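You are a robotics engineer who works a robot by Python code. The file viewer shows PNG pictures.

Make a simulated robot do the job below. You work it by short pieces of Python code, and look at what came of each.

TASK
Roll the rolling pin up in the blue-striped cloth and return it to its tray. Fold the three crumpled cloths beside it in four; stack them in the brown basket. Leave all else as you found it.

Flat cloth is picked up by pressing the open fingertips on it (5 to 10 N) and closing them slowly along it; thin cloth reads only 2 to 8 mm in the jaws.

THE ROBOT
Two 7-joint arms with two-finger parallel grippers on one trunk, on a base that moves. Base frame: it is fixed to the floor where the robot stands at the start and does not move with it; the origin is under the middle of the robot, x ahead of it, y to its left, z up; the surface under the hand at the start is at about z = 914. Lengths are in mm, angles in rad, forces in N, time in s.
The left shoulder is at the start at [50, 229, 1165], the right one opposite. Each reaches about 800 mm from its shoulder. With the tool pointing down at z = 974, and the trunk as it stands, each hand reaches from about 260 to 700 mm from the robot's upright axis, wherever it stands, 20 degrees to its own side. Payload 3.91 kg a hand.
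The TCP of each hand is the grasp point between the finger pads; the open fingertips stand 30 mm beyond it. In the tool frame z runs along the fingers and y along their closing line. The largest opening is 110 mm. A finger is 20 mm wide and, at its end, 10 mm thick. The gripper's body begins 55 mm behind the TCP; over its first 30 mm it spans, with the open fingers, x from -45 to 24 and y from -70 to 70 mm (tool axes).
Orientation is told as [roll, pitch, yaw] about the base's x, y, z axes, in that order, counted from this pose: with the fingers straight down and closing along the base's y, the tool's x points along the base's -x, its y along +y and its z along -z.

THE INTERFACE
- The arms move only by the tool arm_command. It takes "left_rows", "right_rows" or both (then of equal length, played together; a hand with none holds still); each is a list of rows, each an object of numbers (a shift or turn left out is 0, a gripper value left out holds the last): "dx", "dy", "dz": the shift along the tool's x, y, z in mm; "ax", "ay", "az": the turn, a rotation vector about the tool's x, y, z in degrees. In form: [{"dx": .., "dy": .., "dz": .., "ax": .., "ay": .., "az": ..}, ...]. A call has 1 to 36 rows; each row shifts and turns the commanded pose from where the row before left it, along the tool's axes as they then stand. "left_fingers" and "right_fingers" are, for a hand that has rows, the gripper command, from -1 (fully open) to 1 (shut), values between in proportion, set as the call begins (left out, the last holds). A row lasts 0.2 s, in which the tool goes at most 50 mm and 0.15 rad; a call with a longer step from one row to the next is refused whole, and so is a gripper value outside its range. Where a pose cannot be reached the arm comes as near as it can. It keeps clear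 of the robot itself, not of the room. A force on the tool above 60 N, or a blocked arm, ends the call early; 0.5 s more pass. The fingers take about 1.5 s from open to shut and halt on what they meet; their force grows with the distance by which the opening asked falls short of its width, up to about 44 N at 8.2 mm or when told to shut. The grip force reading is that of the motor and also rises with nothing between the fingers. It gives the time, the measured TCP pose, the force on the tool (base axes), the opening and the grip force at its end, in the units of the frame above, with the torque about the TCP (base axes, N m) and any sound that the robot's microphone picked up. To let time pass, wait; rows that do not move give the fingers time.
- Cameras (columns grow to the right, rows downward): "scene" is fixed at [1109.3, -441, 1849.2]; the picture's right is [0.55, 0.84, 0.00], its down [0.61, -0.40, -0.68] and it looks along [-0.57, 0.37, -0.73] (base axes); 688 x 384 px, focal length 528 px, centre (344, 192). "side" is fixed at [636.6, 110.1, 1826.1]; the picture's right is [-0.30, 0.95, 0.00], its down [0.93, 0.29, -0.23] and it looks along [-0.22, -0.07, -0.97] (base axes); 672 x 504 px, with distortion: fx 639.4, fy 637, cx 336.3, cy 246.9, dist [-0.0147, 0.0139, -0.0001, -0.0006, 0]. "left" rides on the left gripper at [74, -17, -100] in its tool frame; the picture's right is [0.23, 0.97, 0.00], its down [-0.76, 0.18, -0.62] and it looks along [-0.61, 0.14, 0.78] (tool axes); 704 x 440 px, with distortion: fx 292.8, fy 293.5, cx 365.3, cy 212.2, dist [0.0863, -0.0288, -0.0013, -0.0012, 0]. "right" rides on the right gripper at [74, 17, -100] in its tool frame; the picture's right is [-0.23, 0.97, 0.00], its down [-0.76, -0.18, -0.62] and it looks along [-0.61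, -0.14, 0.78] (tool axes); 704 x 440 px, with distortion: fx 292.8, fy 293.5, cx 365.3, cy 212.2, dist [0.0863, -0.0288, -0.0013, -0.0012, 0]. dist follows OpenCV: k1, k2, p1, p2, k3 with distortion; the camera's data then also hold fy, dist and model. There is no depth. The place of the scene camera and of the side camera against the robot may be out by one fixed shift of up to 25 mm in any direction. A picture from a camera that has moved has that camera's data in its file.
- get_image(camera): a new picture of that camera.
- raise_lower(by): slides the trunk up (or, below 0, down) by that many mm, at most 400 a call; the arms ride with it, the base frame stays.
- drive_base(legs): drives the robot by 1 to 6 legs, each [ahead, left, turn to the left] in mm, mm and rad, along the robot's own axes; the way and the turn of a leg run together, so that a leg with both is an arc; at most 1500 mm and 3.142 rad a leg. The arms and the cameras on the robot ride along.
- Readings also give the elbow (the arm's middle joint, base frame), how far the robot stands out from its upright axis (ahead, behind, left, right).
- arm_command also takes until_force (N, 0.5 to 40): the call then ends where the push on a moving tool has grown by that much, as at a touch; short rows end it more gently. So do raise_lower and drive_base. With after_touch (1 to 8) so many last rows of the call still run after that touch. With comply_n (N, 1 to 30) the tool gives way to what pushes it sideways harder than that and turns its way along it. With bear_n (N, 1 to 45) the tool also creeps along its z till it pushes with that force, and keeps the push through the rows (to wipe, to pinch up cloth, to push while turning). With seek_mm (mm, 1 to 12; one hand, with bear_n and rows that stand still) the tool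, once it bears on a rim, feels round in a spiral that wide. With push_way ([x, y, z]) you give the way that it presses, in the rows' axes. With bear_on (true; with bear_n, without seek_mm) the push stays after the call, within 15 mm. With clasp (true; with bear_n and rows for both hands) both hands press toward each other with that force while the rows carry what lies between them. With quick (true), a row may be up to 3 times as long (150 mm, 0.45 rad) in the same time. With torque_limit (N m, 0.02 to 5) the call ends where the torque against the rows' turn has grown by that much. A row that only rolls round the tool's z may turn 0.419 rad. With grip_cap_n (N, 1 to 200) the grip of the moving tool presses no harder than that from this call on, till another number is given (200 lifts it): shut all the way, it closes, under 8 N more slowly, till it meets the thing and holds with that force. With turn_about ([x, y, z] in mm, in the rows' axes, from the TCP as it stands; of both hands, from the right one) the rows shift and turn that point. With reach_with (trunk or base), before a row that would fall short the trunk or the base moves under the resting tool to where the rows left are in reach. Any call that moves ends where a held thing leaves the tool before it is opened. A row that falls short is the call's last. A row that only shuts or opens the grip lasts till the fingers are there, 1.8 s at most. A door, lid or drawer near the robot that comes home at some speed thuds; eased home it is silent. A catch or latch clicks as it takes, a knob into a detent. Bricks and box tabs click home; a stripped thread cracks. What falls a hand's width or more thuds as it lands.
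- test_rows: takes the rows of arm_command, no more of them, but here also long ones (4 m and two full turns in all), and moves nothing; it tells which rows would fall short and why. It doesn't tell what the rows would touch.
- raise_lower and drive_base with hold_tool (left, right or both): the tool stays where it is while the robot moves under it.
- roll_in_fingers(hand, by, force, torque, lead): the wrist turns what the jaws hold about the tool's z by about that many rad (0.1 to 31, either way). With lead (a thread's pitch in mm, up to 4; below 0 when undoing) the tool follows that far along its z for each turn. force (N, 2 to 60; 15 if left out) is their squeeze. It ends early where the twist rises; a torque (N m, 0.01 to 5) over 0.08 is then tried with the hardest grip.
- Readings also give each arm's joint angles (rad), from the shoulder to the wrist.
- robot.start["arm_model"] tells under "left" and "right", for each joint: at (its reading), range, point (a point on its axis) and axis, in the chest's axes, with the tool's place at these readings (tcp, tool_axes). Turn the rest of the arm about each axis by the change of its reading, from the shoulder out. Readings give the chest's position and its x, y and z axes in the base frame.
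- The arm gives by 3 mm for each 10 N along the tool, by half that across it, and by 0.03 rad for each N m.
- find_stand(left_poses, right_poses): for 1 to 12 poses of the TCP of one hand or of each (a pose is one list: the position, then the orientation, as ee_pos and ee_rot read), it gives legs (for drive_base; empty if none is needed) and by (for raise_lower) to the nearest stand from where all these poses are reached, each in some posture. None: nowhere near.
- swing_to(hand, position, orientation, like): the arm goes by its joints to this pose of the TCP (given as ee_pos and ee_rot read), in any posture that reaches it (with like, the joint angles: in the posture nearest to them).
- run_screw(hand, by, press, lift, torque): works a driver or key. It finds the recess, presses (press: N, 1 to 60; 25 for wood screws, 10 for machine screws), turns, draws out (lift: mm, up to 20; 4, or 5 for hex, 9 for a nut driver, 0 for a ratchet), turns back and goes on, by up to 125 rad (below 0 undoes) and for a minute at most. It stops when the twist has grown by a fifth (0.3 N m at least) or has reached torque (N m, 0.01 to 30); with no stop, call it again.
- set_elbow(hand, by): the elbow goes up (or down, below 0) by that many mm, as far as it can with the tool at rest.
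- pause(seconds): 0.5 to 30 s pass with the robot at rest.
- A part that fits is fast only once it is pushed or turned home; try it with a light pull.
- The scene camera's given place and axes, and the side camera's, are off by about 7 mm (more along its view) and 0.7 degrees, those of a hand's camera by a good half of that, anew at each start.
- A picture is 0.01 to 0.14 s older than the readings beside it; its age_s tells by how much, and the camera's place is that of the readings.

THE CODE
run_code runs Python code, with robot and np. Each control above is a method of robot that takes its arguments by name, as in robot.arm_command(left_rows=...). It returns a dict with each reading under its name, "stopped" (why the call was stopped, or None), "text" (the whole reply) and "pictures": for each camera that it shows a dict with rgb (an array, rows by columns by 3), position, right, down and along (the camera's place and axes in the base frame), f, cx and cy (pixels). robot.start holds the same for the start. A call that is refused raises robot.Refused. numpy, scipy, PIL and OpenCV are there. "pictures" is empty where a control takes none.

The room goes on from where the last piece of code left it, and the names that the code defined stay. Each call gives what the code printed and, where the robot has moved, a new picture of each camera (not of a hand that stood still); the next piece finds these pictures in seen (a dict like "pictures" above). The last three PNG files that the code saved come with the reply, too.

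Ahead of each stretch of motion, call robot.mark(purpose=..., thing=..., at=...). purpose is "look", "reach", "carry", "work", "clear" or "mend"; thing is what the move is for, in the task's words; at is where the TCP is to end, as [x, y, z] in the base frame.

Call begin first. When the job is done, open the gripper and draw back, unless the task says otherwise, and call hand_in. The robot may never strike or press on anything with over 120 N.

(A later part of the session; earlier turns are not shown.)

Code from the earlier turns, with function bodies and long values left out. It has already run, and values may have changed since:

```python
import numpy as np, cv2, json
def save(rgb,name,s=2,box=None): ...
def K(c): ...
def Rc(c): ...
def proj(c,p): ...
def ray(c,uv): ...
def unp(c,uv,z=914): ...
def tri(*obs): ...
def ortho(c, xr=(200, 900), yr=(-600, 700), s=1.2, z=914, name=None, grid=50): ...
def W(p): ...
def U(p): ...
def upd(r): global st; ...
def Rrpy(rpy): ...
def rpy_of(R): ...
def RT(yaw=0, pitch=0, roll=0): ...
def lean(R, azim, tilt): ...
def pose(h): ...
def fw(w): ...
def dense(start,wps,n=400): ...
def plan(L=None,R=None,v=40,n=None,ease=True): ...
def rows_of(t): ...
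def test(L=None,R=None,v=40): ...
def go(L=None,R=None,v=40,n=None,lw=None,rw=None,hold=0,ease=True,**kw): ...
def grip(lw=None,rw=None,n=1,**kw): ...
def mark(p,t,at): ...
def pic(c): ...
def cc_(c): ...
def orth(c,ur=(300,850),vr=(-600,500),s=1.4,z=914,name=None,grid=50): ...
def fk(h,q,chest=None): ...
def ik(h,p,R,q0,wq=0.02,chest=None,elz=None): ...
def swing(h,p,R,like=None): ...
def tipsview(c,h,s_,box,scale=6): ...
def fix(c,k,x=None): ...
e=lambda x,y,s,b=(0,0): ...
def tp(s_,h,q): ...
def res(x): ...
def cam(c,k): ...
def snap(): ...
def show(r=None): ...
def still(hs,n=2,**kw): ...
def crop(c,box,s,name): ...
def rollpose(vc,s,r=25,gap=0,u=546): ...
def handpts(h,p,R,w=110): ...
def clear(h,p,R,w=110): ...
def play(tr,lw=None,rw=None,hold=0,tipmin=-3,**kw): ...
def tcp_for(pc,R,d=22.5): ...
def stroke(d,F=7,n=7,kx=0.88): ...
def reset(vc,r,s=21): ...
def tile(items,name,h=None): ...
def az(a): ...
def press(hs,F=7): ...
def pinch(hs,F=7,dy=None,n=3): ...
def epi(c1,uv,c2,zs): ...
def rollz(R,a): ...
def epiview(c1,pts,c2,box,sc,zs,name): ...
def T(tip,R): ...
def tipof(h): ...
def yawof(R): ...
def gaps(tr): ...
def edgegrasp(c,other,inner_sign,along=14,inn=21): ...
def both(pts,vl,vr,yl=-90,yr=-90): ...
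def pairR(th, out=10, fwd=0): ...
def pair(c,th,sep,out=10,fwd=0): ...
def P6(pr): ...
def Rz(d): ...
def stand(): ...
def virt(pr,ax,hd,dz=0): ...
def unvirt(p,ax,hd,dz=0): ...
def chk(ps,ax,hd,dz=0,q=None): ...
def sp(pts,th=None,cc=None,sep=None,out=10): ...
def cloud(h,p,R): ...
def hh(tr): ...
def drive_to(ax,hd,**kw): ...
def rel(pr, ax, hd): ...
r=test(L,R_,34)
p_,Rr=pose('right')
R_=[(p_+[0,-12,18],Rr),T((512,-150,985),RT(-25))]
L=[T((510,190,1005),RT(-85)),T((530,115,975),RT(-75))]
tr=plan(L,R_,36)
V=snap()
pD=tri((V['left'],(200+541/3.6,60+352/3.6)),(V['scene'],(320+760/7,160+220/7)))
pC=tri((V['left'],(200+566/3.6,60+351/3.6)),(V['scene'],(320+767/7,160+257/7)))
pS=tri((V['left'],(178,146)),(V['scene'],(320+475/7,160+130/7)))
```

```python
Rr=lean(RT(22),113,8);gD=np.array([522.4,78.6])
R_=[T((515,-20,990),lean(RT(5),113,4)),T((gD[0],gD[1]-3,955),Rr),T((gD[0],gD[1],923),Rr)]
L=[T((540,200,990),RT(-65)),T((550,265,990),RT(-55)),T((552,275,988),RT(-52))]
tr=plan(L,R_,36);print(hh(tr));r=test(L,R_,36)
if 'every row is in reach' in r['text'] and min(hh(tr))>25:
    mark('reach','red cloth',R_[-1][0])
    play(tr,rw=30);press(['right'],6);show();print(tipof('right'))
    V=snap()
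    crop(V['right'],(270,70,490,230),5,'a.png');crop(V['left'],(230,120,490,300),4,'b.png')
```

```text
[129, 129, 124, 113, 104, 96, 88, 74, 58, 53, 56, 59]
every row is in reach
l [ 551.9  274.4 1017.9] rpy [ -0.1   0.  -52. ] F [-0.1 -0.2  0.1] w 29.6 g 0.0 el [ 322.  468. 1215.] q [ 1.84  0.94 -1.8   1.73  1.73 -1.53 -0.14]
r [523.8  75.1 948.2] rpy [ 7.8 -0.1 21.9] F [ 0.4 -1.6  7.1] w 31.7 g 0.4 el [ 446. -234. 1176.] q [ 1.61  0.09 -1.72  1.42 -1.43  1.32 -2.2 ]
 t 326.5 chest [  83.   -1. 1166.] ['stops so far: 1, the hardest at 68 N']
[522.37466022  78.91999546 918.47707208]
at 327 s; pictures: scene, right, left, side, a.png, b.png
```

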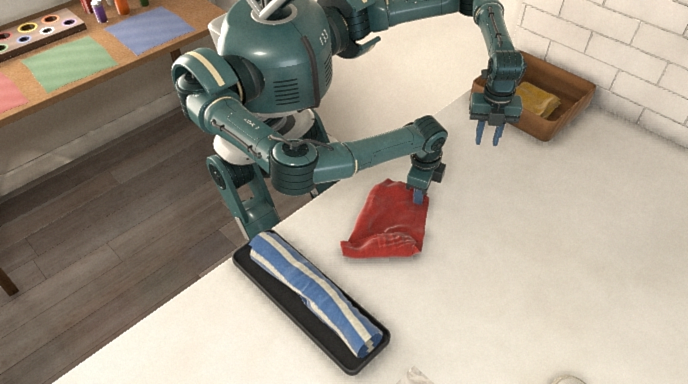

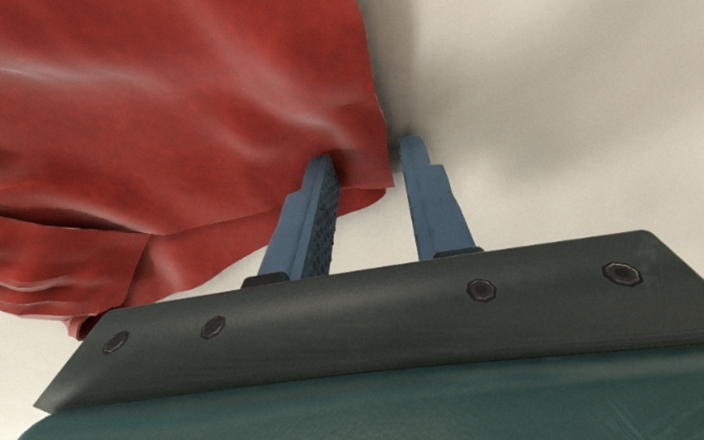

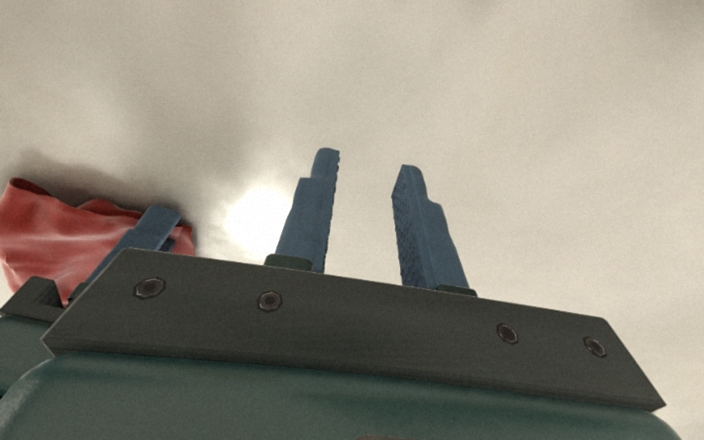

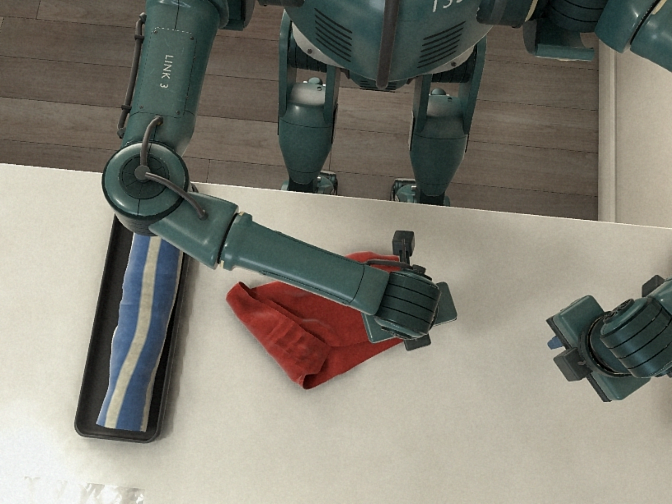

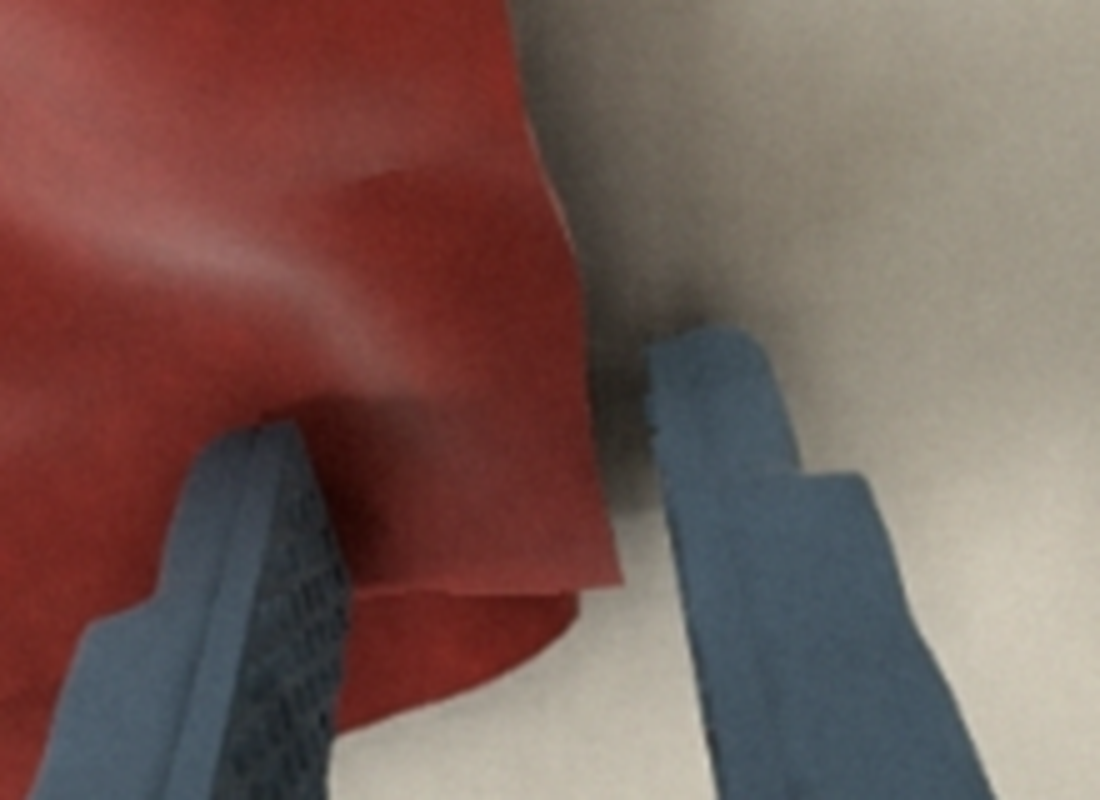

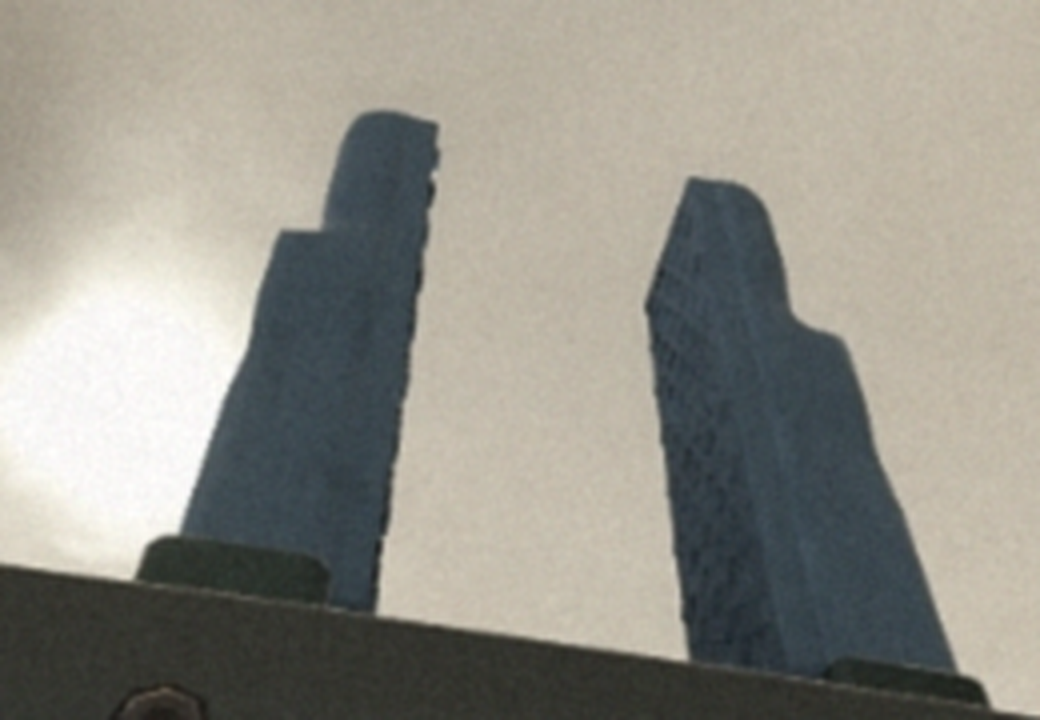

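```python
mark('work','red cloth',pose('right')[0]+[0,0,45])
upd(robot.arm_command(right_rows=[{'dy':-3.5}]*4+[{'dy':0}],right_fingers=1,bear_n=5,grip_cap_n=20));show()
t_=tipof('right')
go(R=[T(t_+[-8,-4,45],lean(RT(18),113,3))],v=20);show()
V=snap()
crop(V['right'],(250,50,510,250),4,'a.png');crop(V['scene'],(340,140,470,270),6,'b.png')
```

```text
l [ 551.7  274.6 1018. ] rpy [ -0.1   0.  -52. ] F [-0.2 -0.1  0.1] w 29.6 g 0.0 el [ 322.  468. 1215.] q [ 1.84  0.94 -1.8   1.73  1.73 -1.53 -0.14]
r [529.3  62.7 946.6] rpy [ 7.7  0.  21.9] F [0.3 0.3 5.6] w 3.4 g 23.7 el [ 445. -244. 1175.] q [ 1.61  0.12 -1.72  1.43 -1.43  1.32 -2.22]
 t 328.4 chest [  83.   -1. 1166.] ['stops so far: 1, the hardest at 68 N']
l [ 552.1  274.5 1017.8] rpy [ -0.1   0.  -52. ] F [-0.1  0.   0. ] w 29.6 g 0.1 el [ 322.  468. 1215.] q [ 1.84  0.94 -1.8   1.73  1.73 -1.53 -0.14]
r [520.5  60.8 989.7] rpy [ 3.2  0.6 18.1] F [-0.  -0.2 -0.4] w 3.2 g 21.6 el [ 444. -236. 1205.] q [ 1.7   0.1  -1.7   1.46 -1.39  1.43 -2.1 ]
 t 329.9 chest [  83.   -1. 1166.] ['stops so far: 1, the hardest at 68 N']
at 330 s; pictures: scene, right, side, a.png, b.png
```

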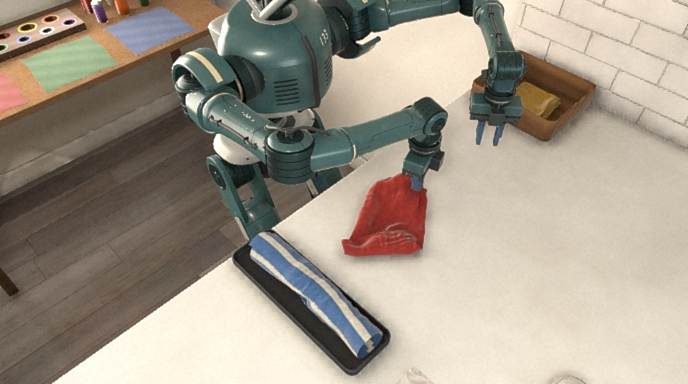

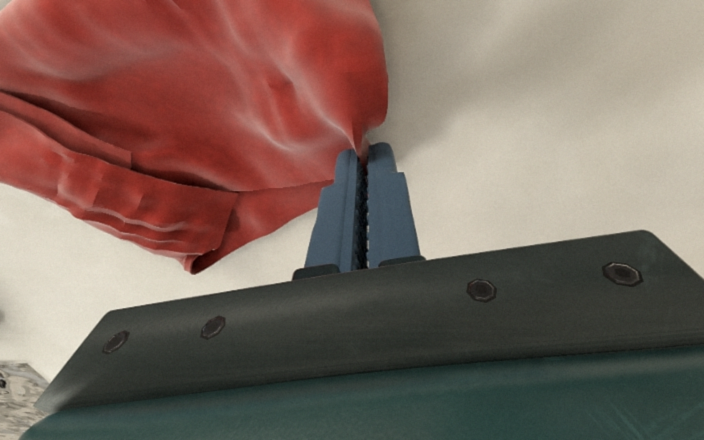

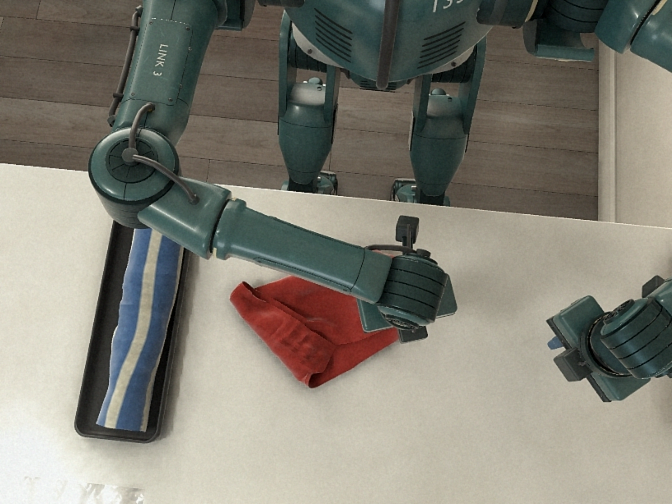

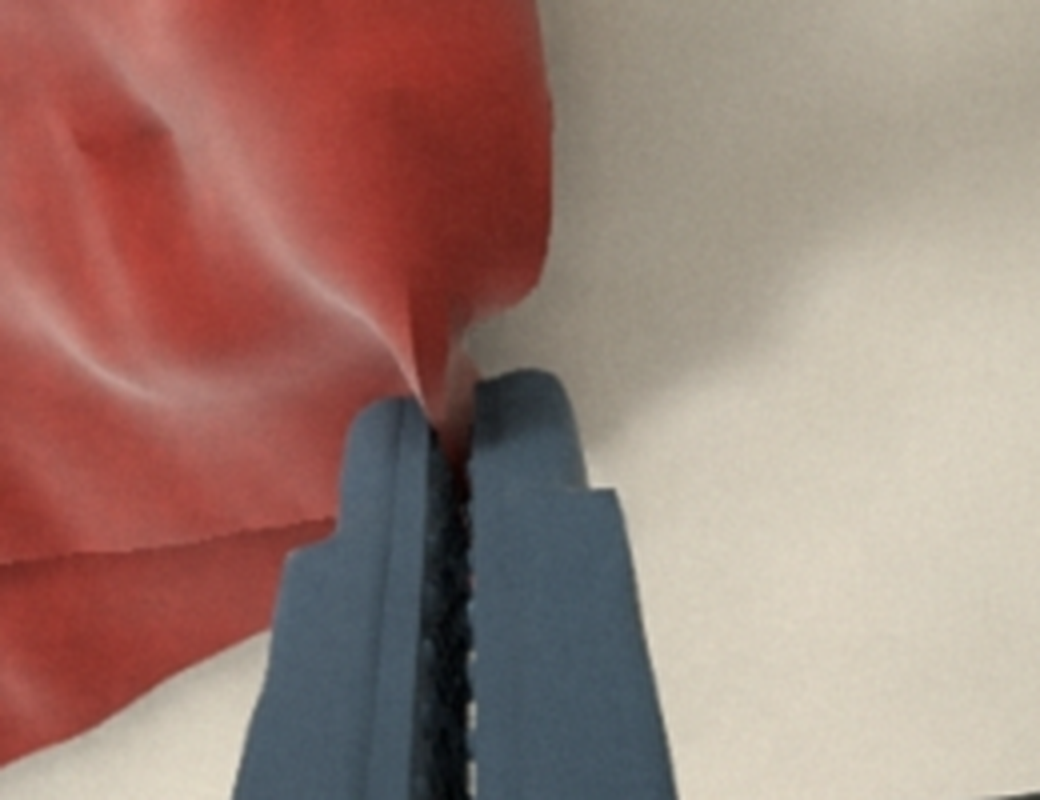

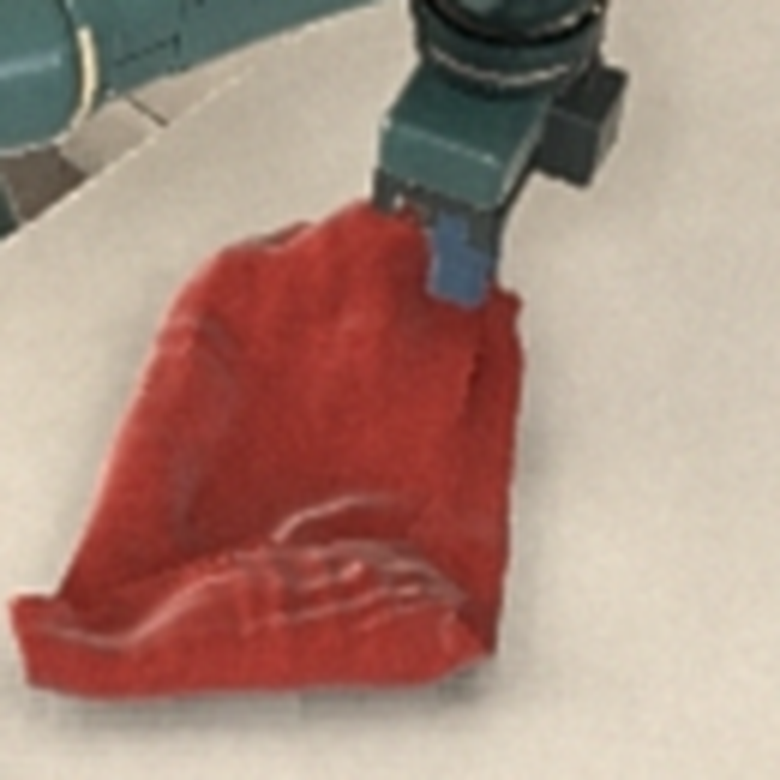

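```python
R_=[T((485,35,1005),RT(0)),T((455,-15,1010),RT(-30)),T((440,-60,1000),lean(RT(-50),60,5))]
L=[T((560,240,990),RT(-90)),T((555,170,980),RT(-130)),T((536,90,962),RT(-152))]
tr=plan(L,R_,36);print(hh(tr));r=test(L,R_,36)
if 'every row is in reach' in r['text'] and min(hh(tr))>20:
    mark('reach','red cloth',L[-1][0])
    play(tr,lw=30);show()
    V=snap()
    ortho(V['left'],(460,600),(10,150),6,917,'a.png',grid=20);crop(V['scene'],(320,140,470,290),6,'b.png')
```

```text
[62, 64, 67, 69, 74, 78, 84, 89, 91, 93, 95, 96, 96, 92, 87, 81, 74, 64, 55, 50]
every row is in reach
l [535.5  89.8 991.7] rpy [  -0.2    0.3 -151.9] F [-0.3  0.2 -0.1] w 29.6 g 0.0 el [ 408.  361. 1207.] q [ 1.72  0.49 -1.72  1.72  1.69 -1.48 -1.45]
r [ 438.3  -62.6 1029.9] rpy [  4.6   1.8 -49.8] F [ 0.2 -0.  -0.2] w 3.2 g 21.3 el [ 396. -374. 1255.] q [ 1.91  0.55 -1.75  2.1  -1.35  1.35 -0.75]
 t 334.3 chest [  83.   -1. 1166.] ['stops so far: 1, the hardest at 68 N']
at 334 s; pictures: scene, right, left, side, a.png, b.png
```

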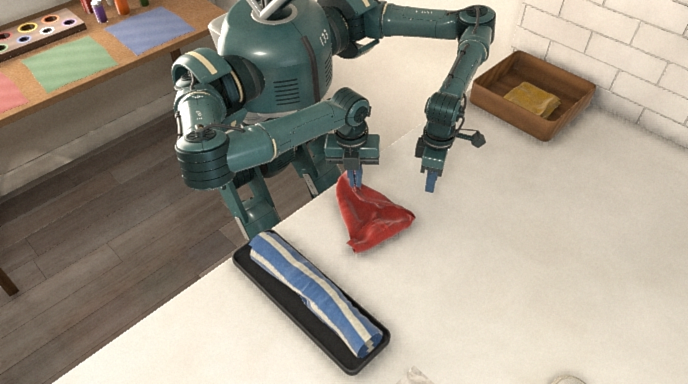

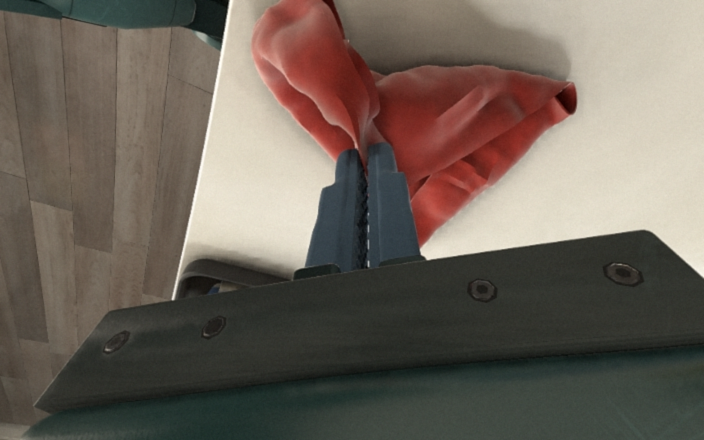

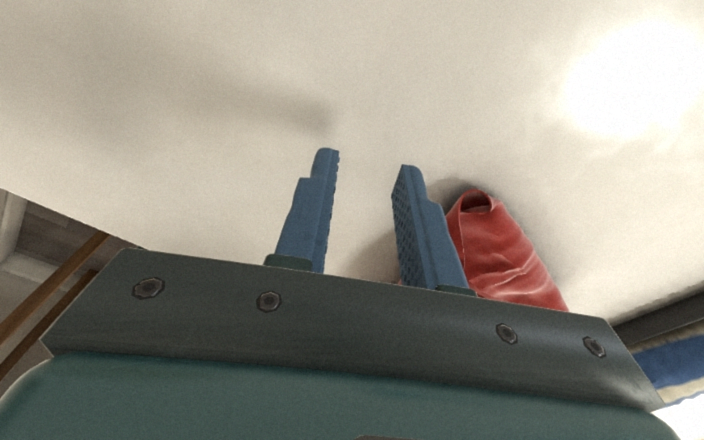

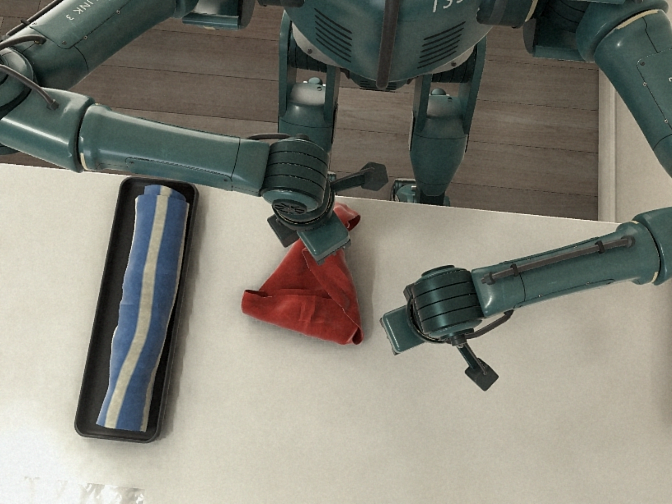

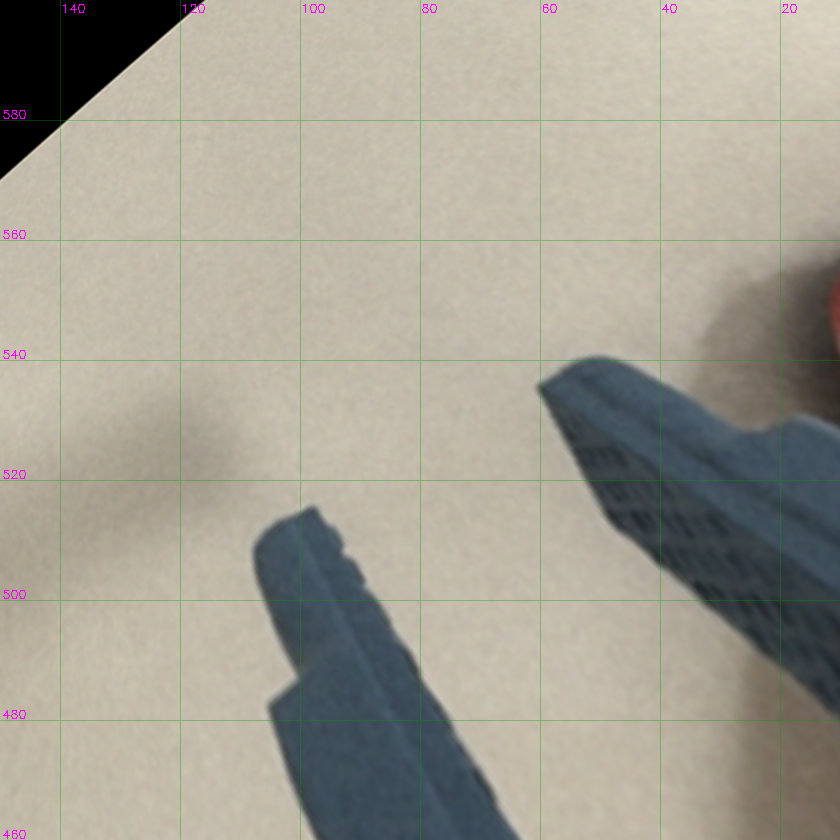

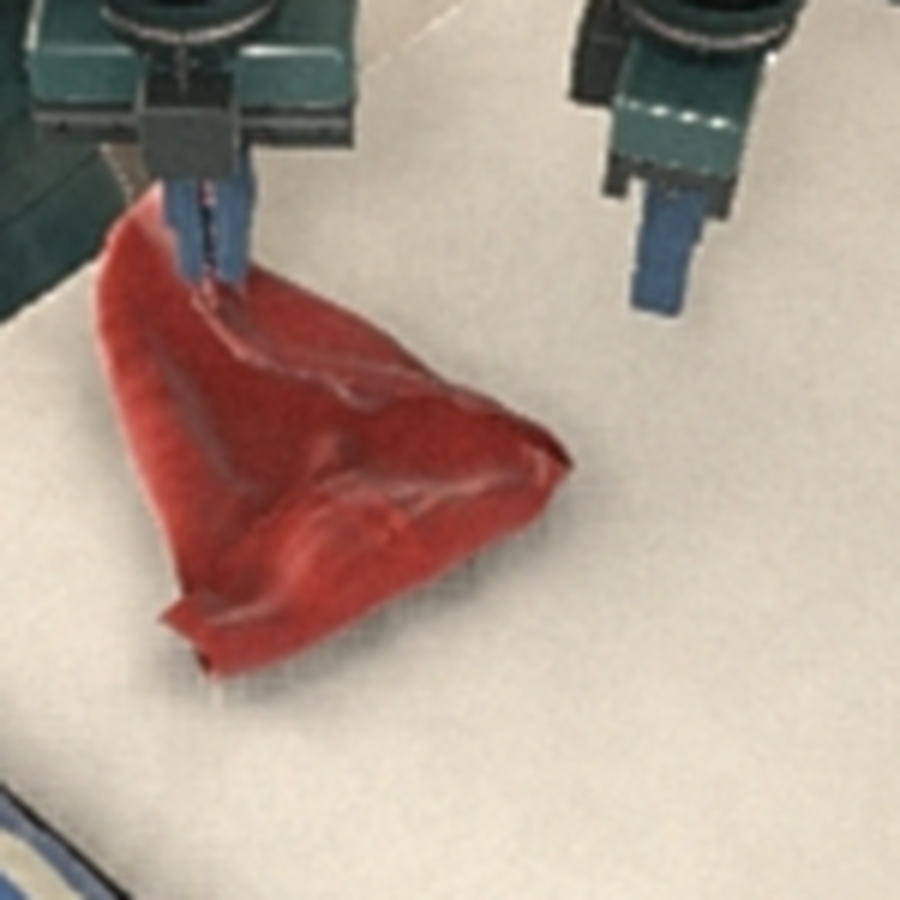

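```python
V=snap()
crop(V['right'],(230,0,600,260),3.2,'a.png');crop(V['side'],(230,180,390,360),5.5,'b.png');crop(V['left'],(370,170,600,330),4.5,'c.png')
```

```text
at 334 s; pictures: a.png, b.png, c.png
```

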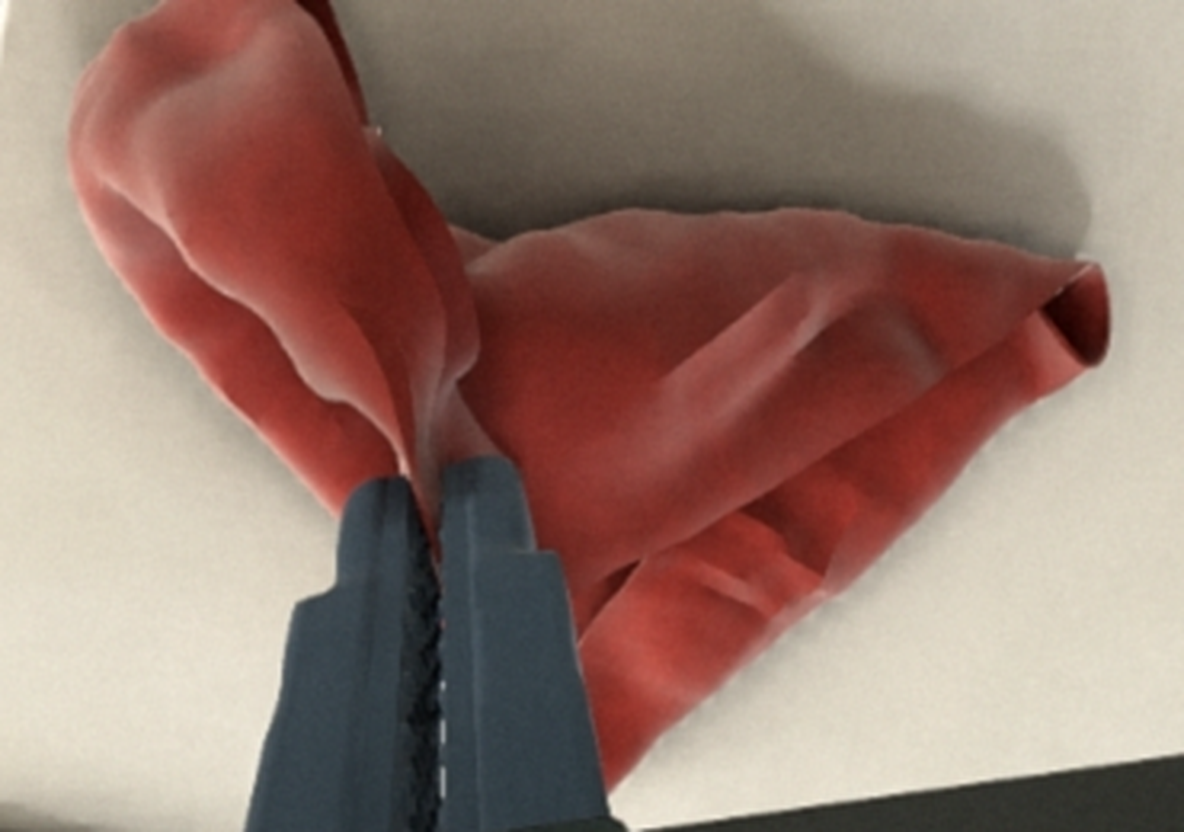

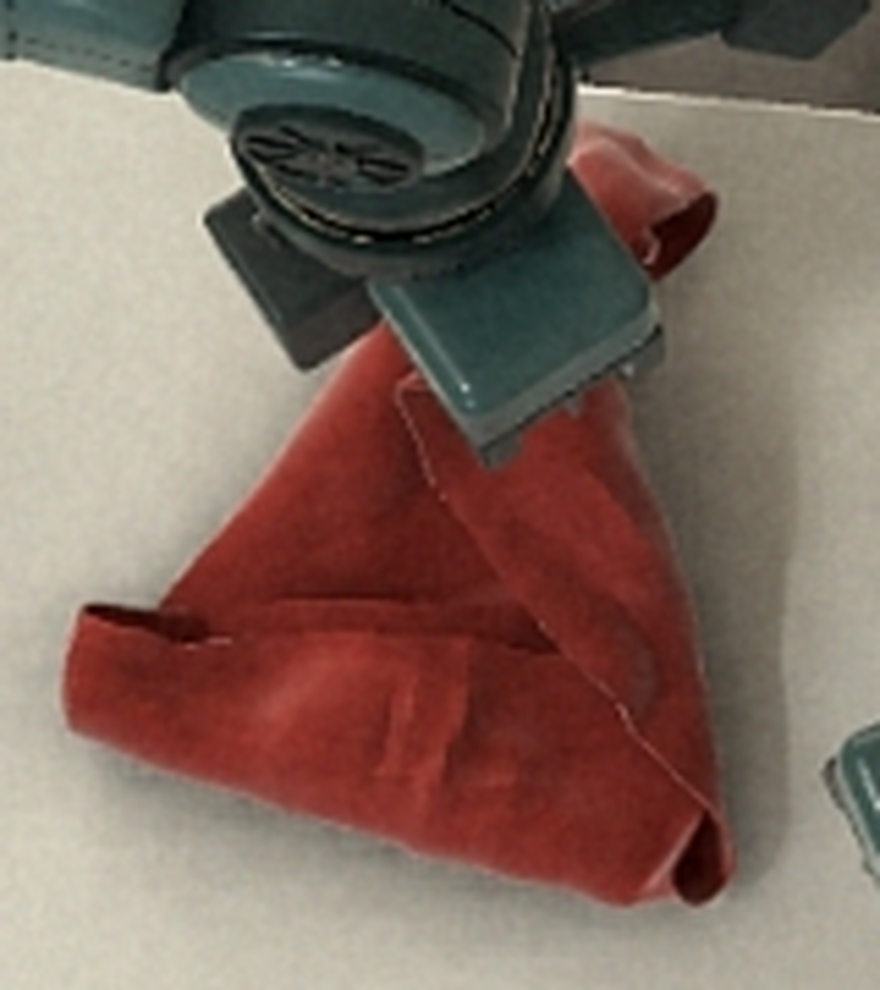

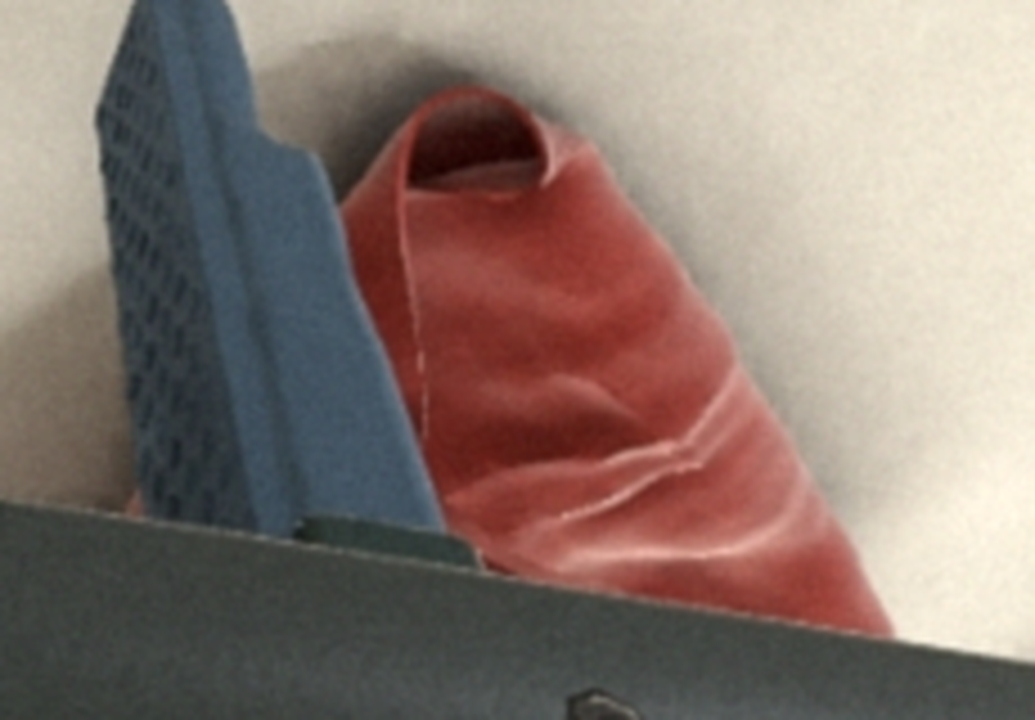

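```python
R_=[T((470,-40,1100),lean(RT(-35),60,12)),T((505,20,1200),lean(RT(-15),75,22)),T((520,90,1245),lean(RT(-5),85,28))]
L=[T((530,200,1000),RT(-130)),T((500,290,1040),RT(-105)),T((480,330,1060),RT(-90))]
tr=plan(L,R_,36);print(hh(tr));r=test(L,R_,36)
if 'every row is in reach' in r['text'] and min(hh(tr))>20:
    mark('work','red cloth',R_[-1][0])
    play(tr,hold=3);show()
    V=snap()
    crop(V['scene'],(380,40,500,220),5.5,'a.png');crop(V['side'],(330,200,530,380),5,'b.png');crop(V['right'],(100,0,480,280),3,'c.png')
```

```text
[49, 57, 76, 103, 129, 153, 166, 175, 182, 187, 184, 178, 175]
every row is in reach
l [ 480.5  331.2 1088.8] rpy [ -0.1  -0.2 -90. ] F [-0.1  0.   0. ] w 29.6 g 0.0 el [ 248.  512. 1215.] q [ 1.97  1.2  -1.68  1.92  1.8  -1.77 -0.84]
r [ 517.4   76.5 1271.6] rpy [27.9 -0.5 -5.3] F [ 0.1  0.1 -0.4] w 3.2 g 20.9 el [ 407. -266. 1312.] q [ 2.05  0.19 -1.34  1.3  -1.08  1.5  -1.78]
 t 337.3 chest [  83.   -1. 1166.] ['stops so far: 1, the hardest at 68 N']
at 339 s; pictures: scene, right, left, side, a.png, b.png, c.png
```

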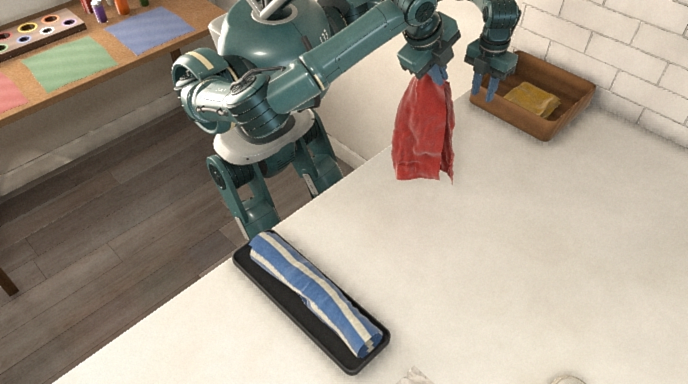

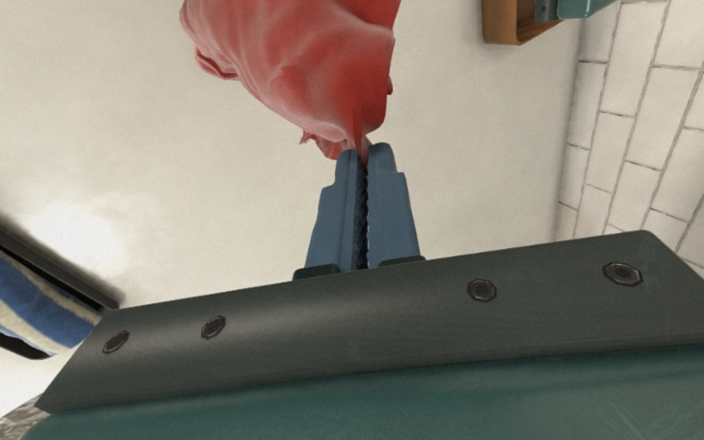

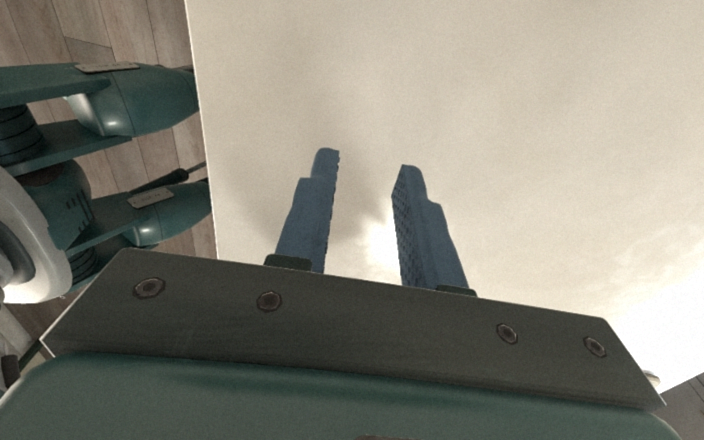

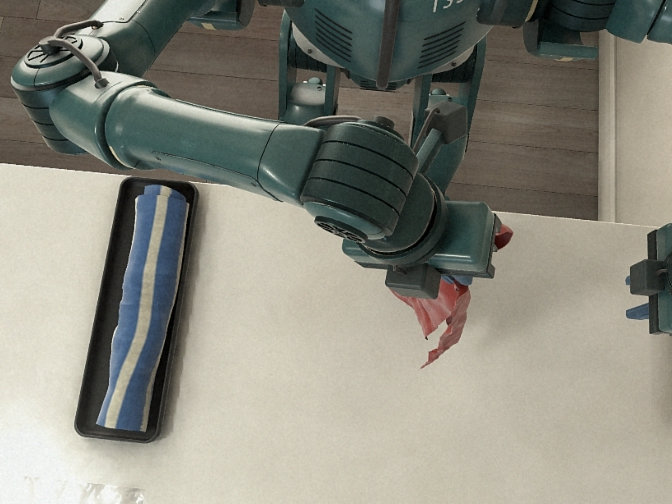

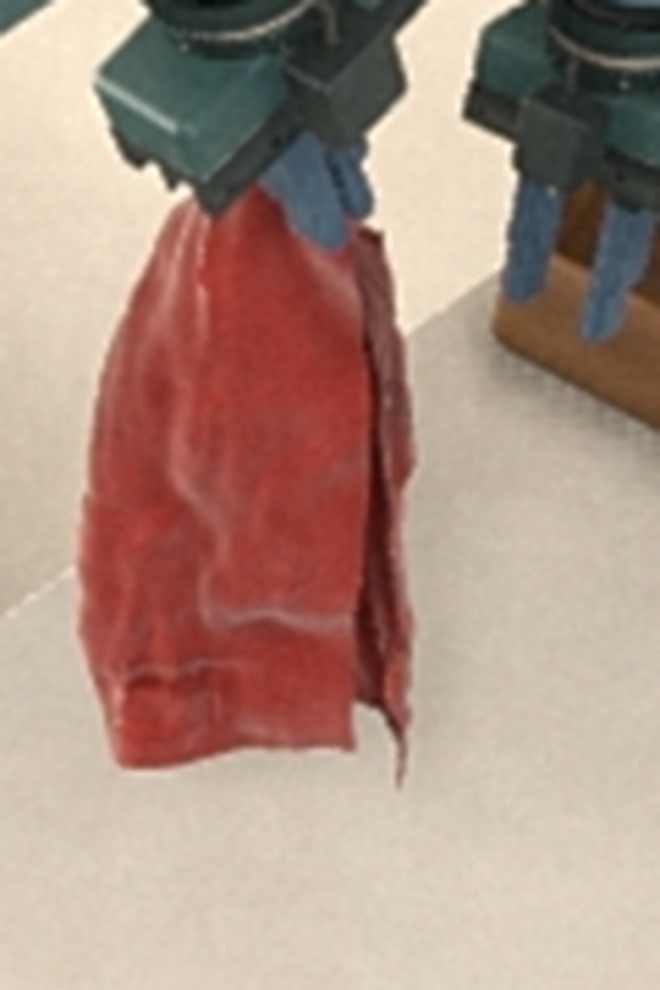

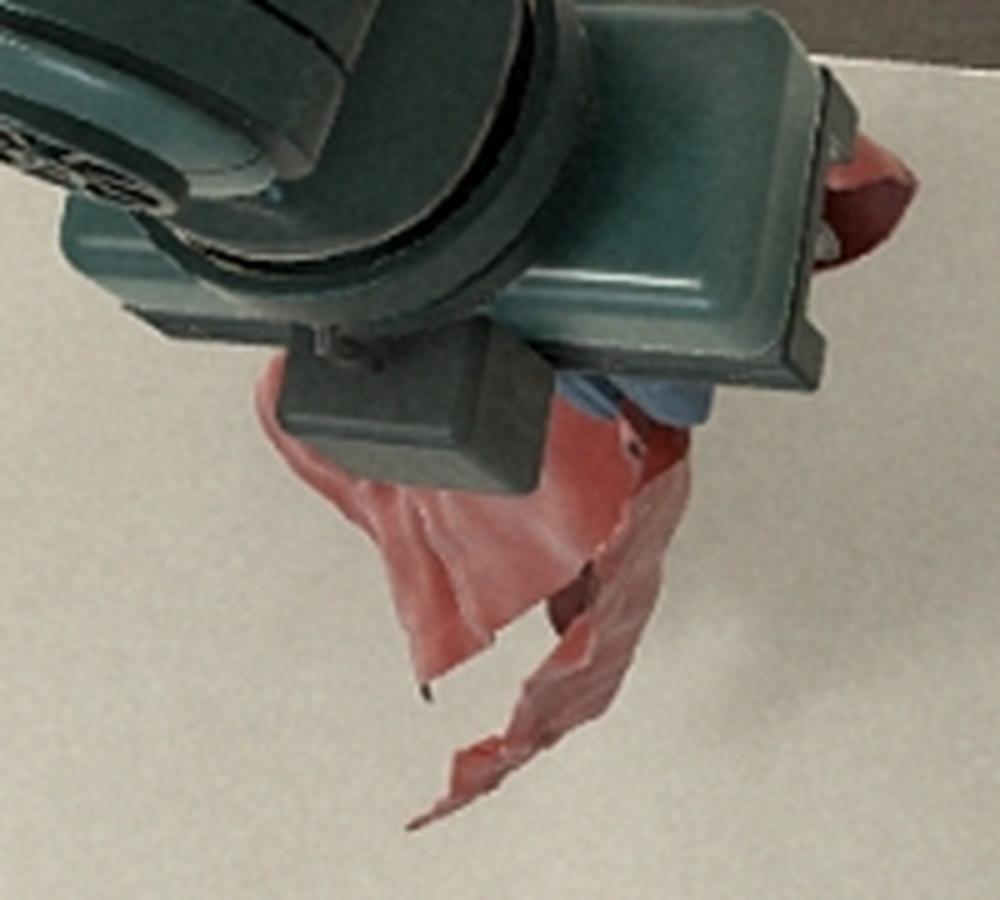

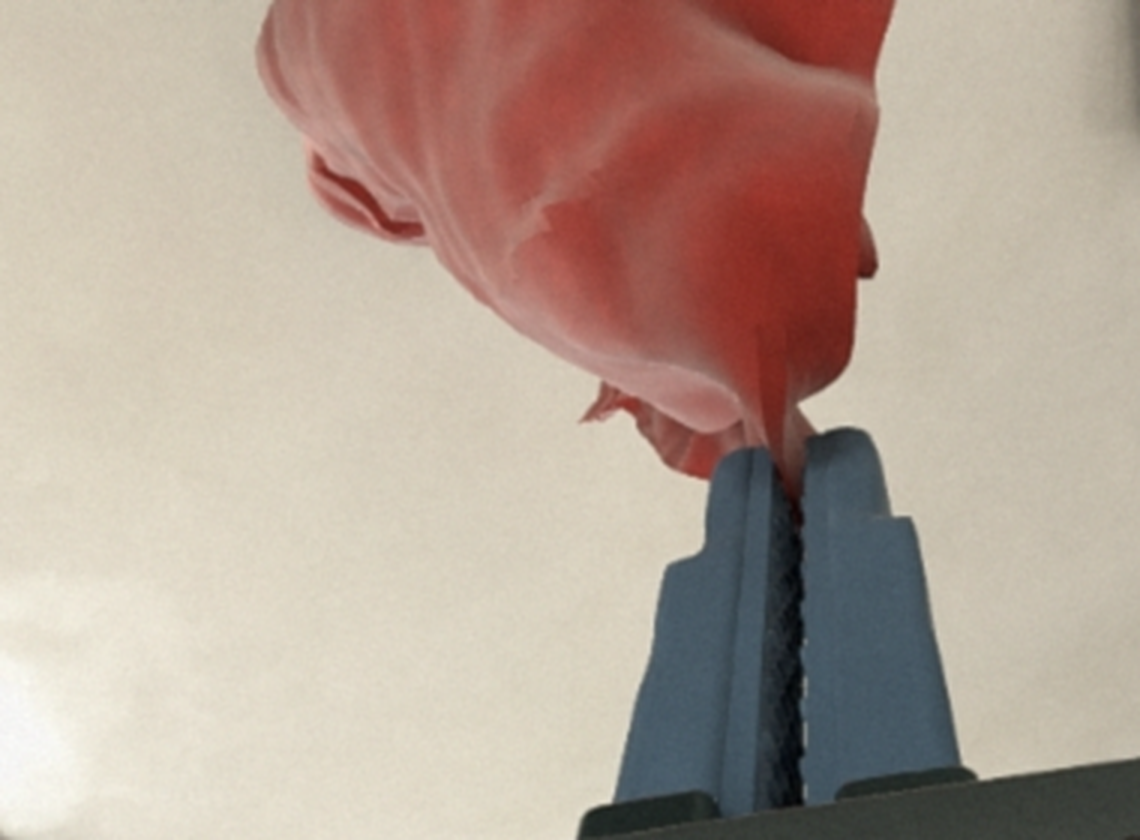

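```python
V=snap();tp_=tipof('right');print(tp_)
for nm,s_,c_ in [('A',(415.6,339),(444.3,176)),('B',(411.4,365.6),(452.7,183.5)),('M',(381,280),(402,179))]:
    p_=tri((V['side'],s_),(V['scene'],c_));print(nm,p_,np.linalg.norm(p_[0]-tp_).round(),proj(V['right'],p_[0]).round())
print(tri((V['side'],(411.4,365.6)),(V['right'],(294,140))))
print(tri((V['scene'],(402,179)),(V['right'],(204,55))))
```

```text
[ 518.91036651   90.47146006 1245.08885083]
A (array([ 565.3,   81.7, 1014.8]), [7.7, 7.7]) 235.0 [[281. 130.]]
B (array([ 595.8,   77.9, 1015.2]), [4.3, 4.3]) 243.0 [[290. 154.]]
M (array([488.9,  32.2, 984.1]), [6.8, 6.8]) 269.0 [[191.  74.]]
(array([590.6,  85. , 994. ]), [6.9, 6.9])
(array([480.9,  53.5, 960.1]), [0.3, 0.3])
at 341 s; pictures: none, as the robot has not moved
```

```python
R_=[T((528,165,1225),lean(RT(0),90,28)),T((530,150,1190),lean(RT(0),90,27)),T((533,85,1160),lean(RT(0),90,26)),T((540,10,1100),lean(RT(0),90,22)),T((548,-70,1020),lean(RT(0),90,16)),T((555,-135,936),lean(RT(0),90,10))]
L=[T((480,345,1065),RT(-90)),T((482,345,1062),RT(-90)),T((490,335,1055),RT(-90)),T((510,310,1040),RT(-90)),T((540,280,1020),RT(-90)),T((565,250,1000),RT(-90))]
tr=plan(L,R_,28);print(hh(tr),len(tr['left']));r=test(L,R_,28)
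if 'every row is in reach' in r['text'] and min(hh(tr))>25:
    mark('work','red cloth',R_[-1][0])
    play(tr,hold=1);show()
    V=snap()
    ortho(V['side'],(400,700),(-200,260),2.6,920,'a.png')
    crop(V['scene'],(320,130,500,290),5,'c.png')
```

```text
[176, 163, 138, 119, 114, 123, 141, 162, 181, 195, 206, 217, 227, 238, 249, 259, 266, 274, 281, 288, 291] 21
every row is in reach
l [ 565.2  249.5 1030.2] rpy [  0.3  -0.2 -90. ] F [-0.3  0.2  0.1] w 29.6 g 0.0 el [ 341.  451. 1219.] q [ 1.84  0.85 -1.76  1.68  1.74 -1.56 -0.77]
r [ 555.4 -140.5  965.1] rpy [10.2  0.2  0.1] F [-0.2 -0.1 -0.2] w 3.1 g 20.7 el [ 382. -418. 1179.] q [ 1.63  0.72 -1.7   1.74 -1.44  1.33 -2.14]
 t 345.7 chest [  83.   -1. 1166.] ['stops so far: 1, the hardest at 68 N']
at 346 s; pictures: scene, right, left, side, a.png, c.png
```

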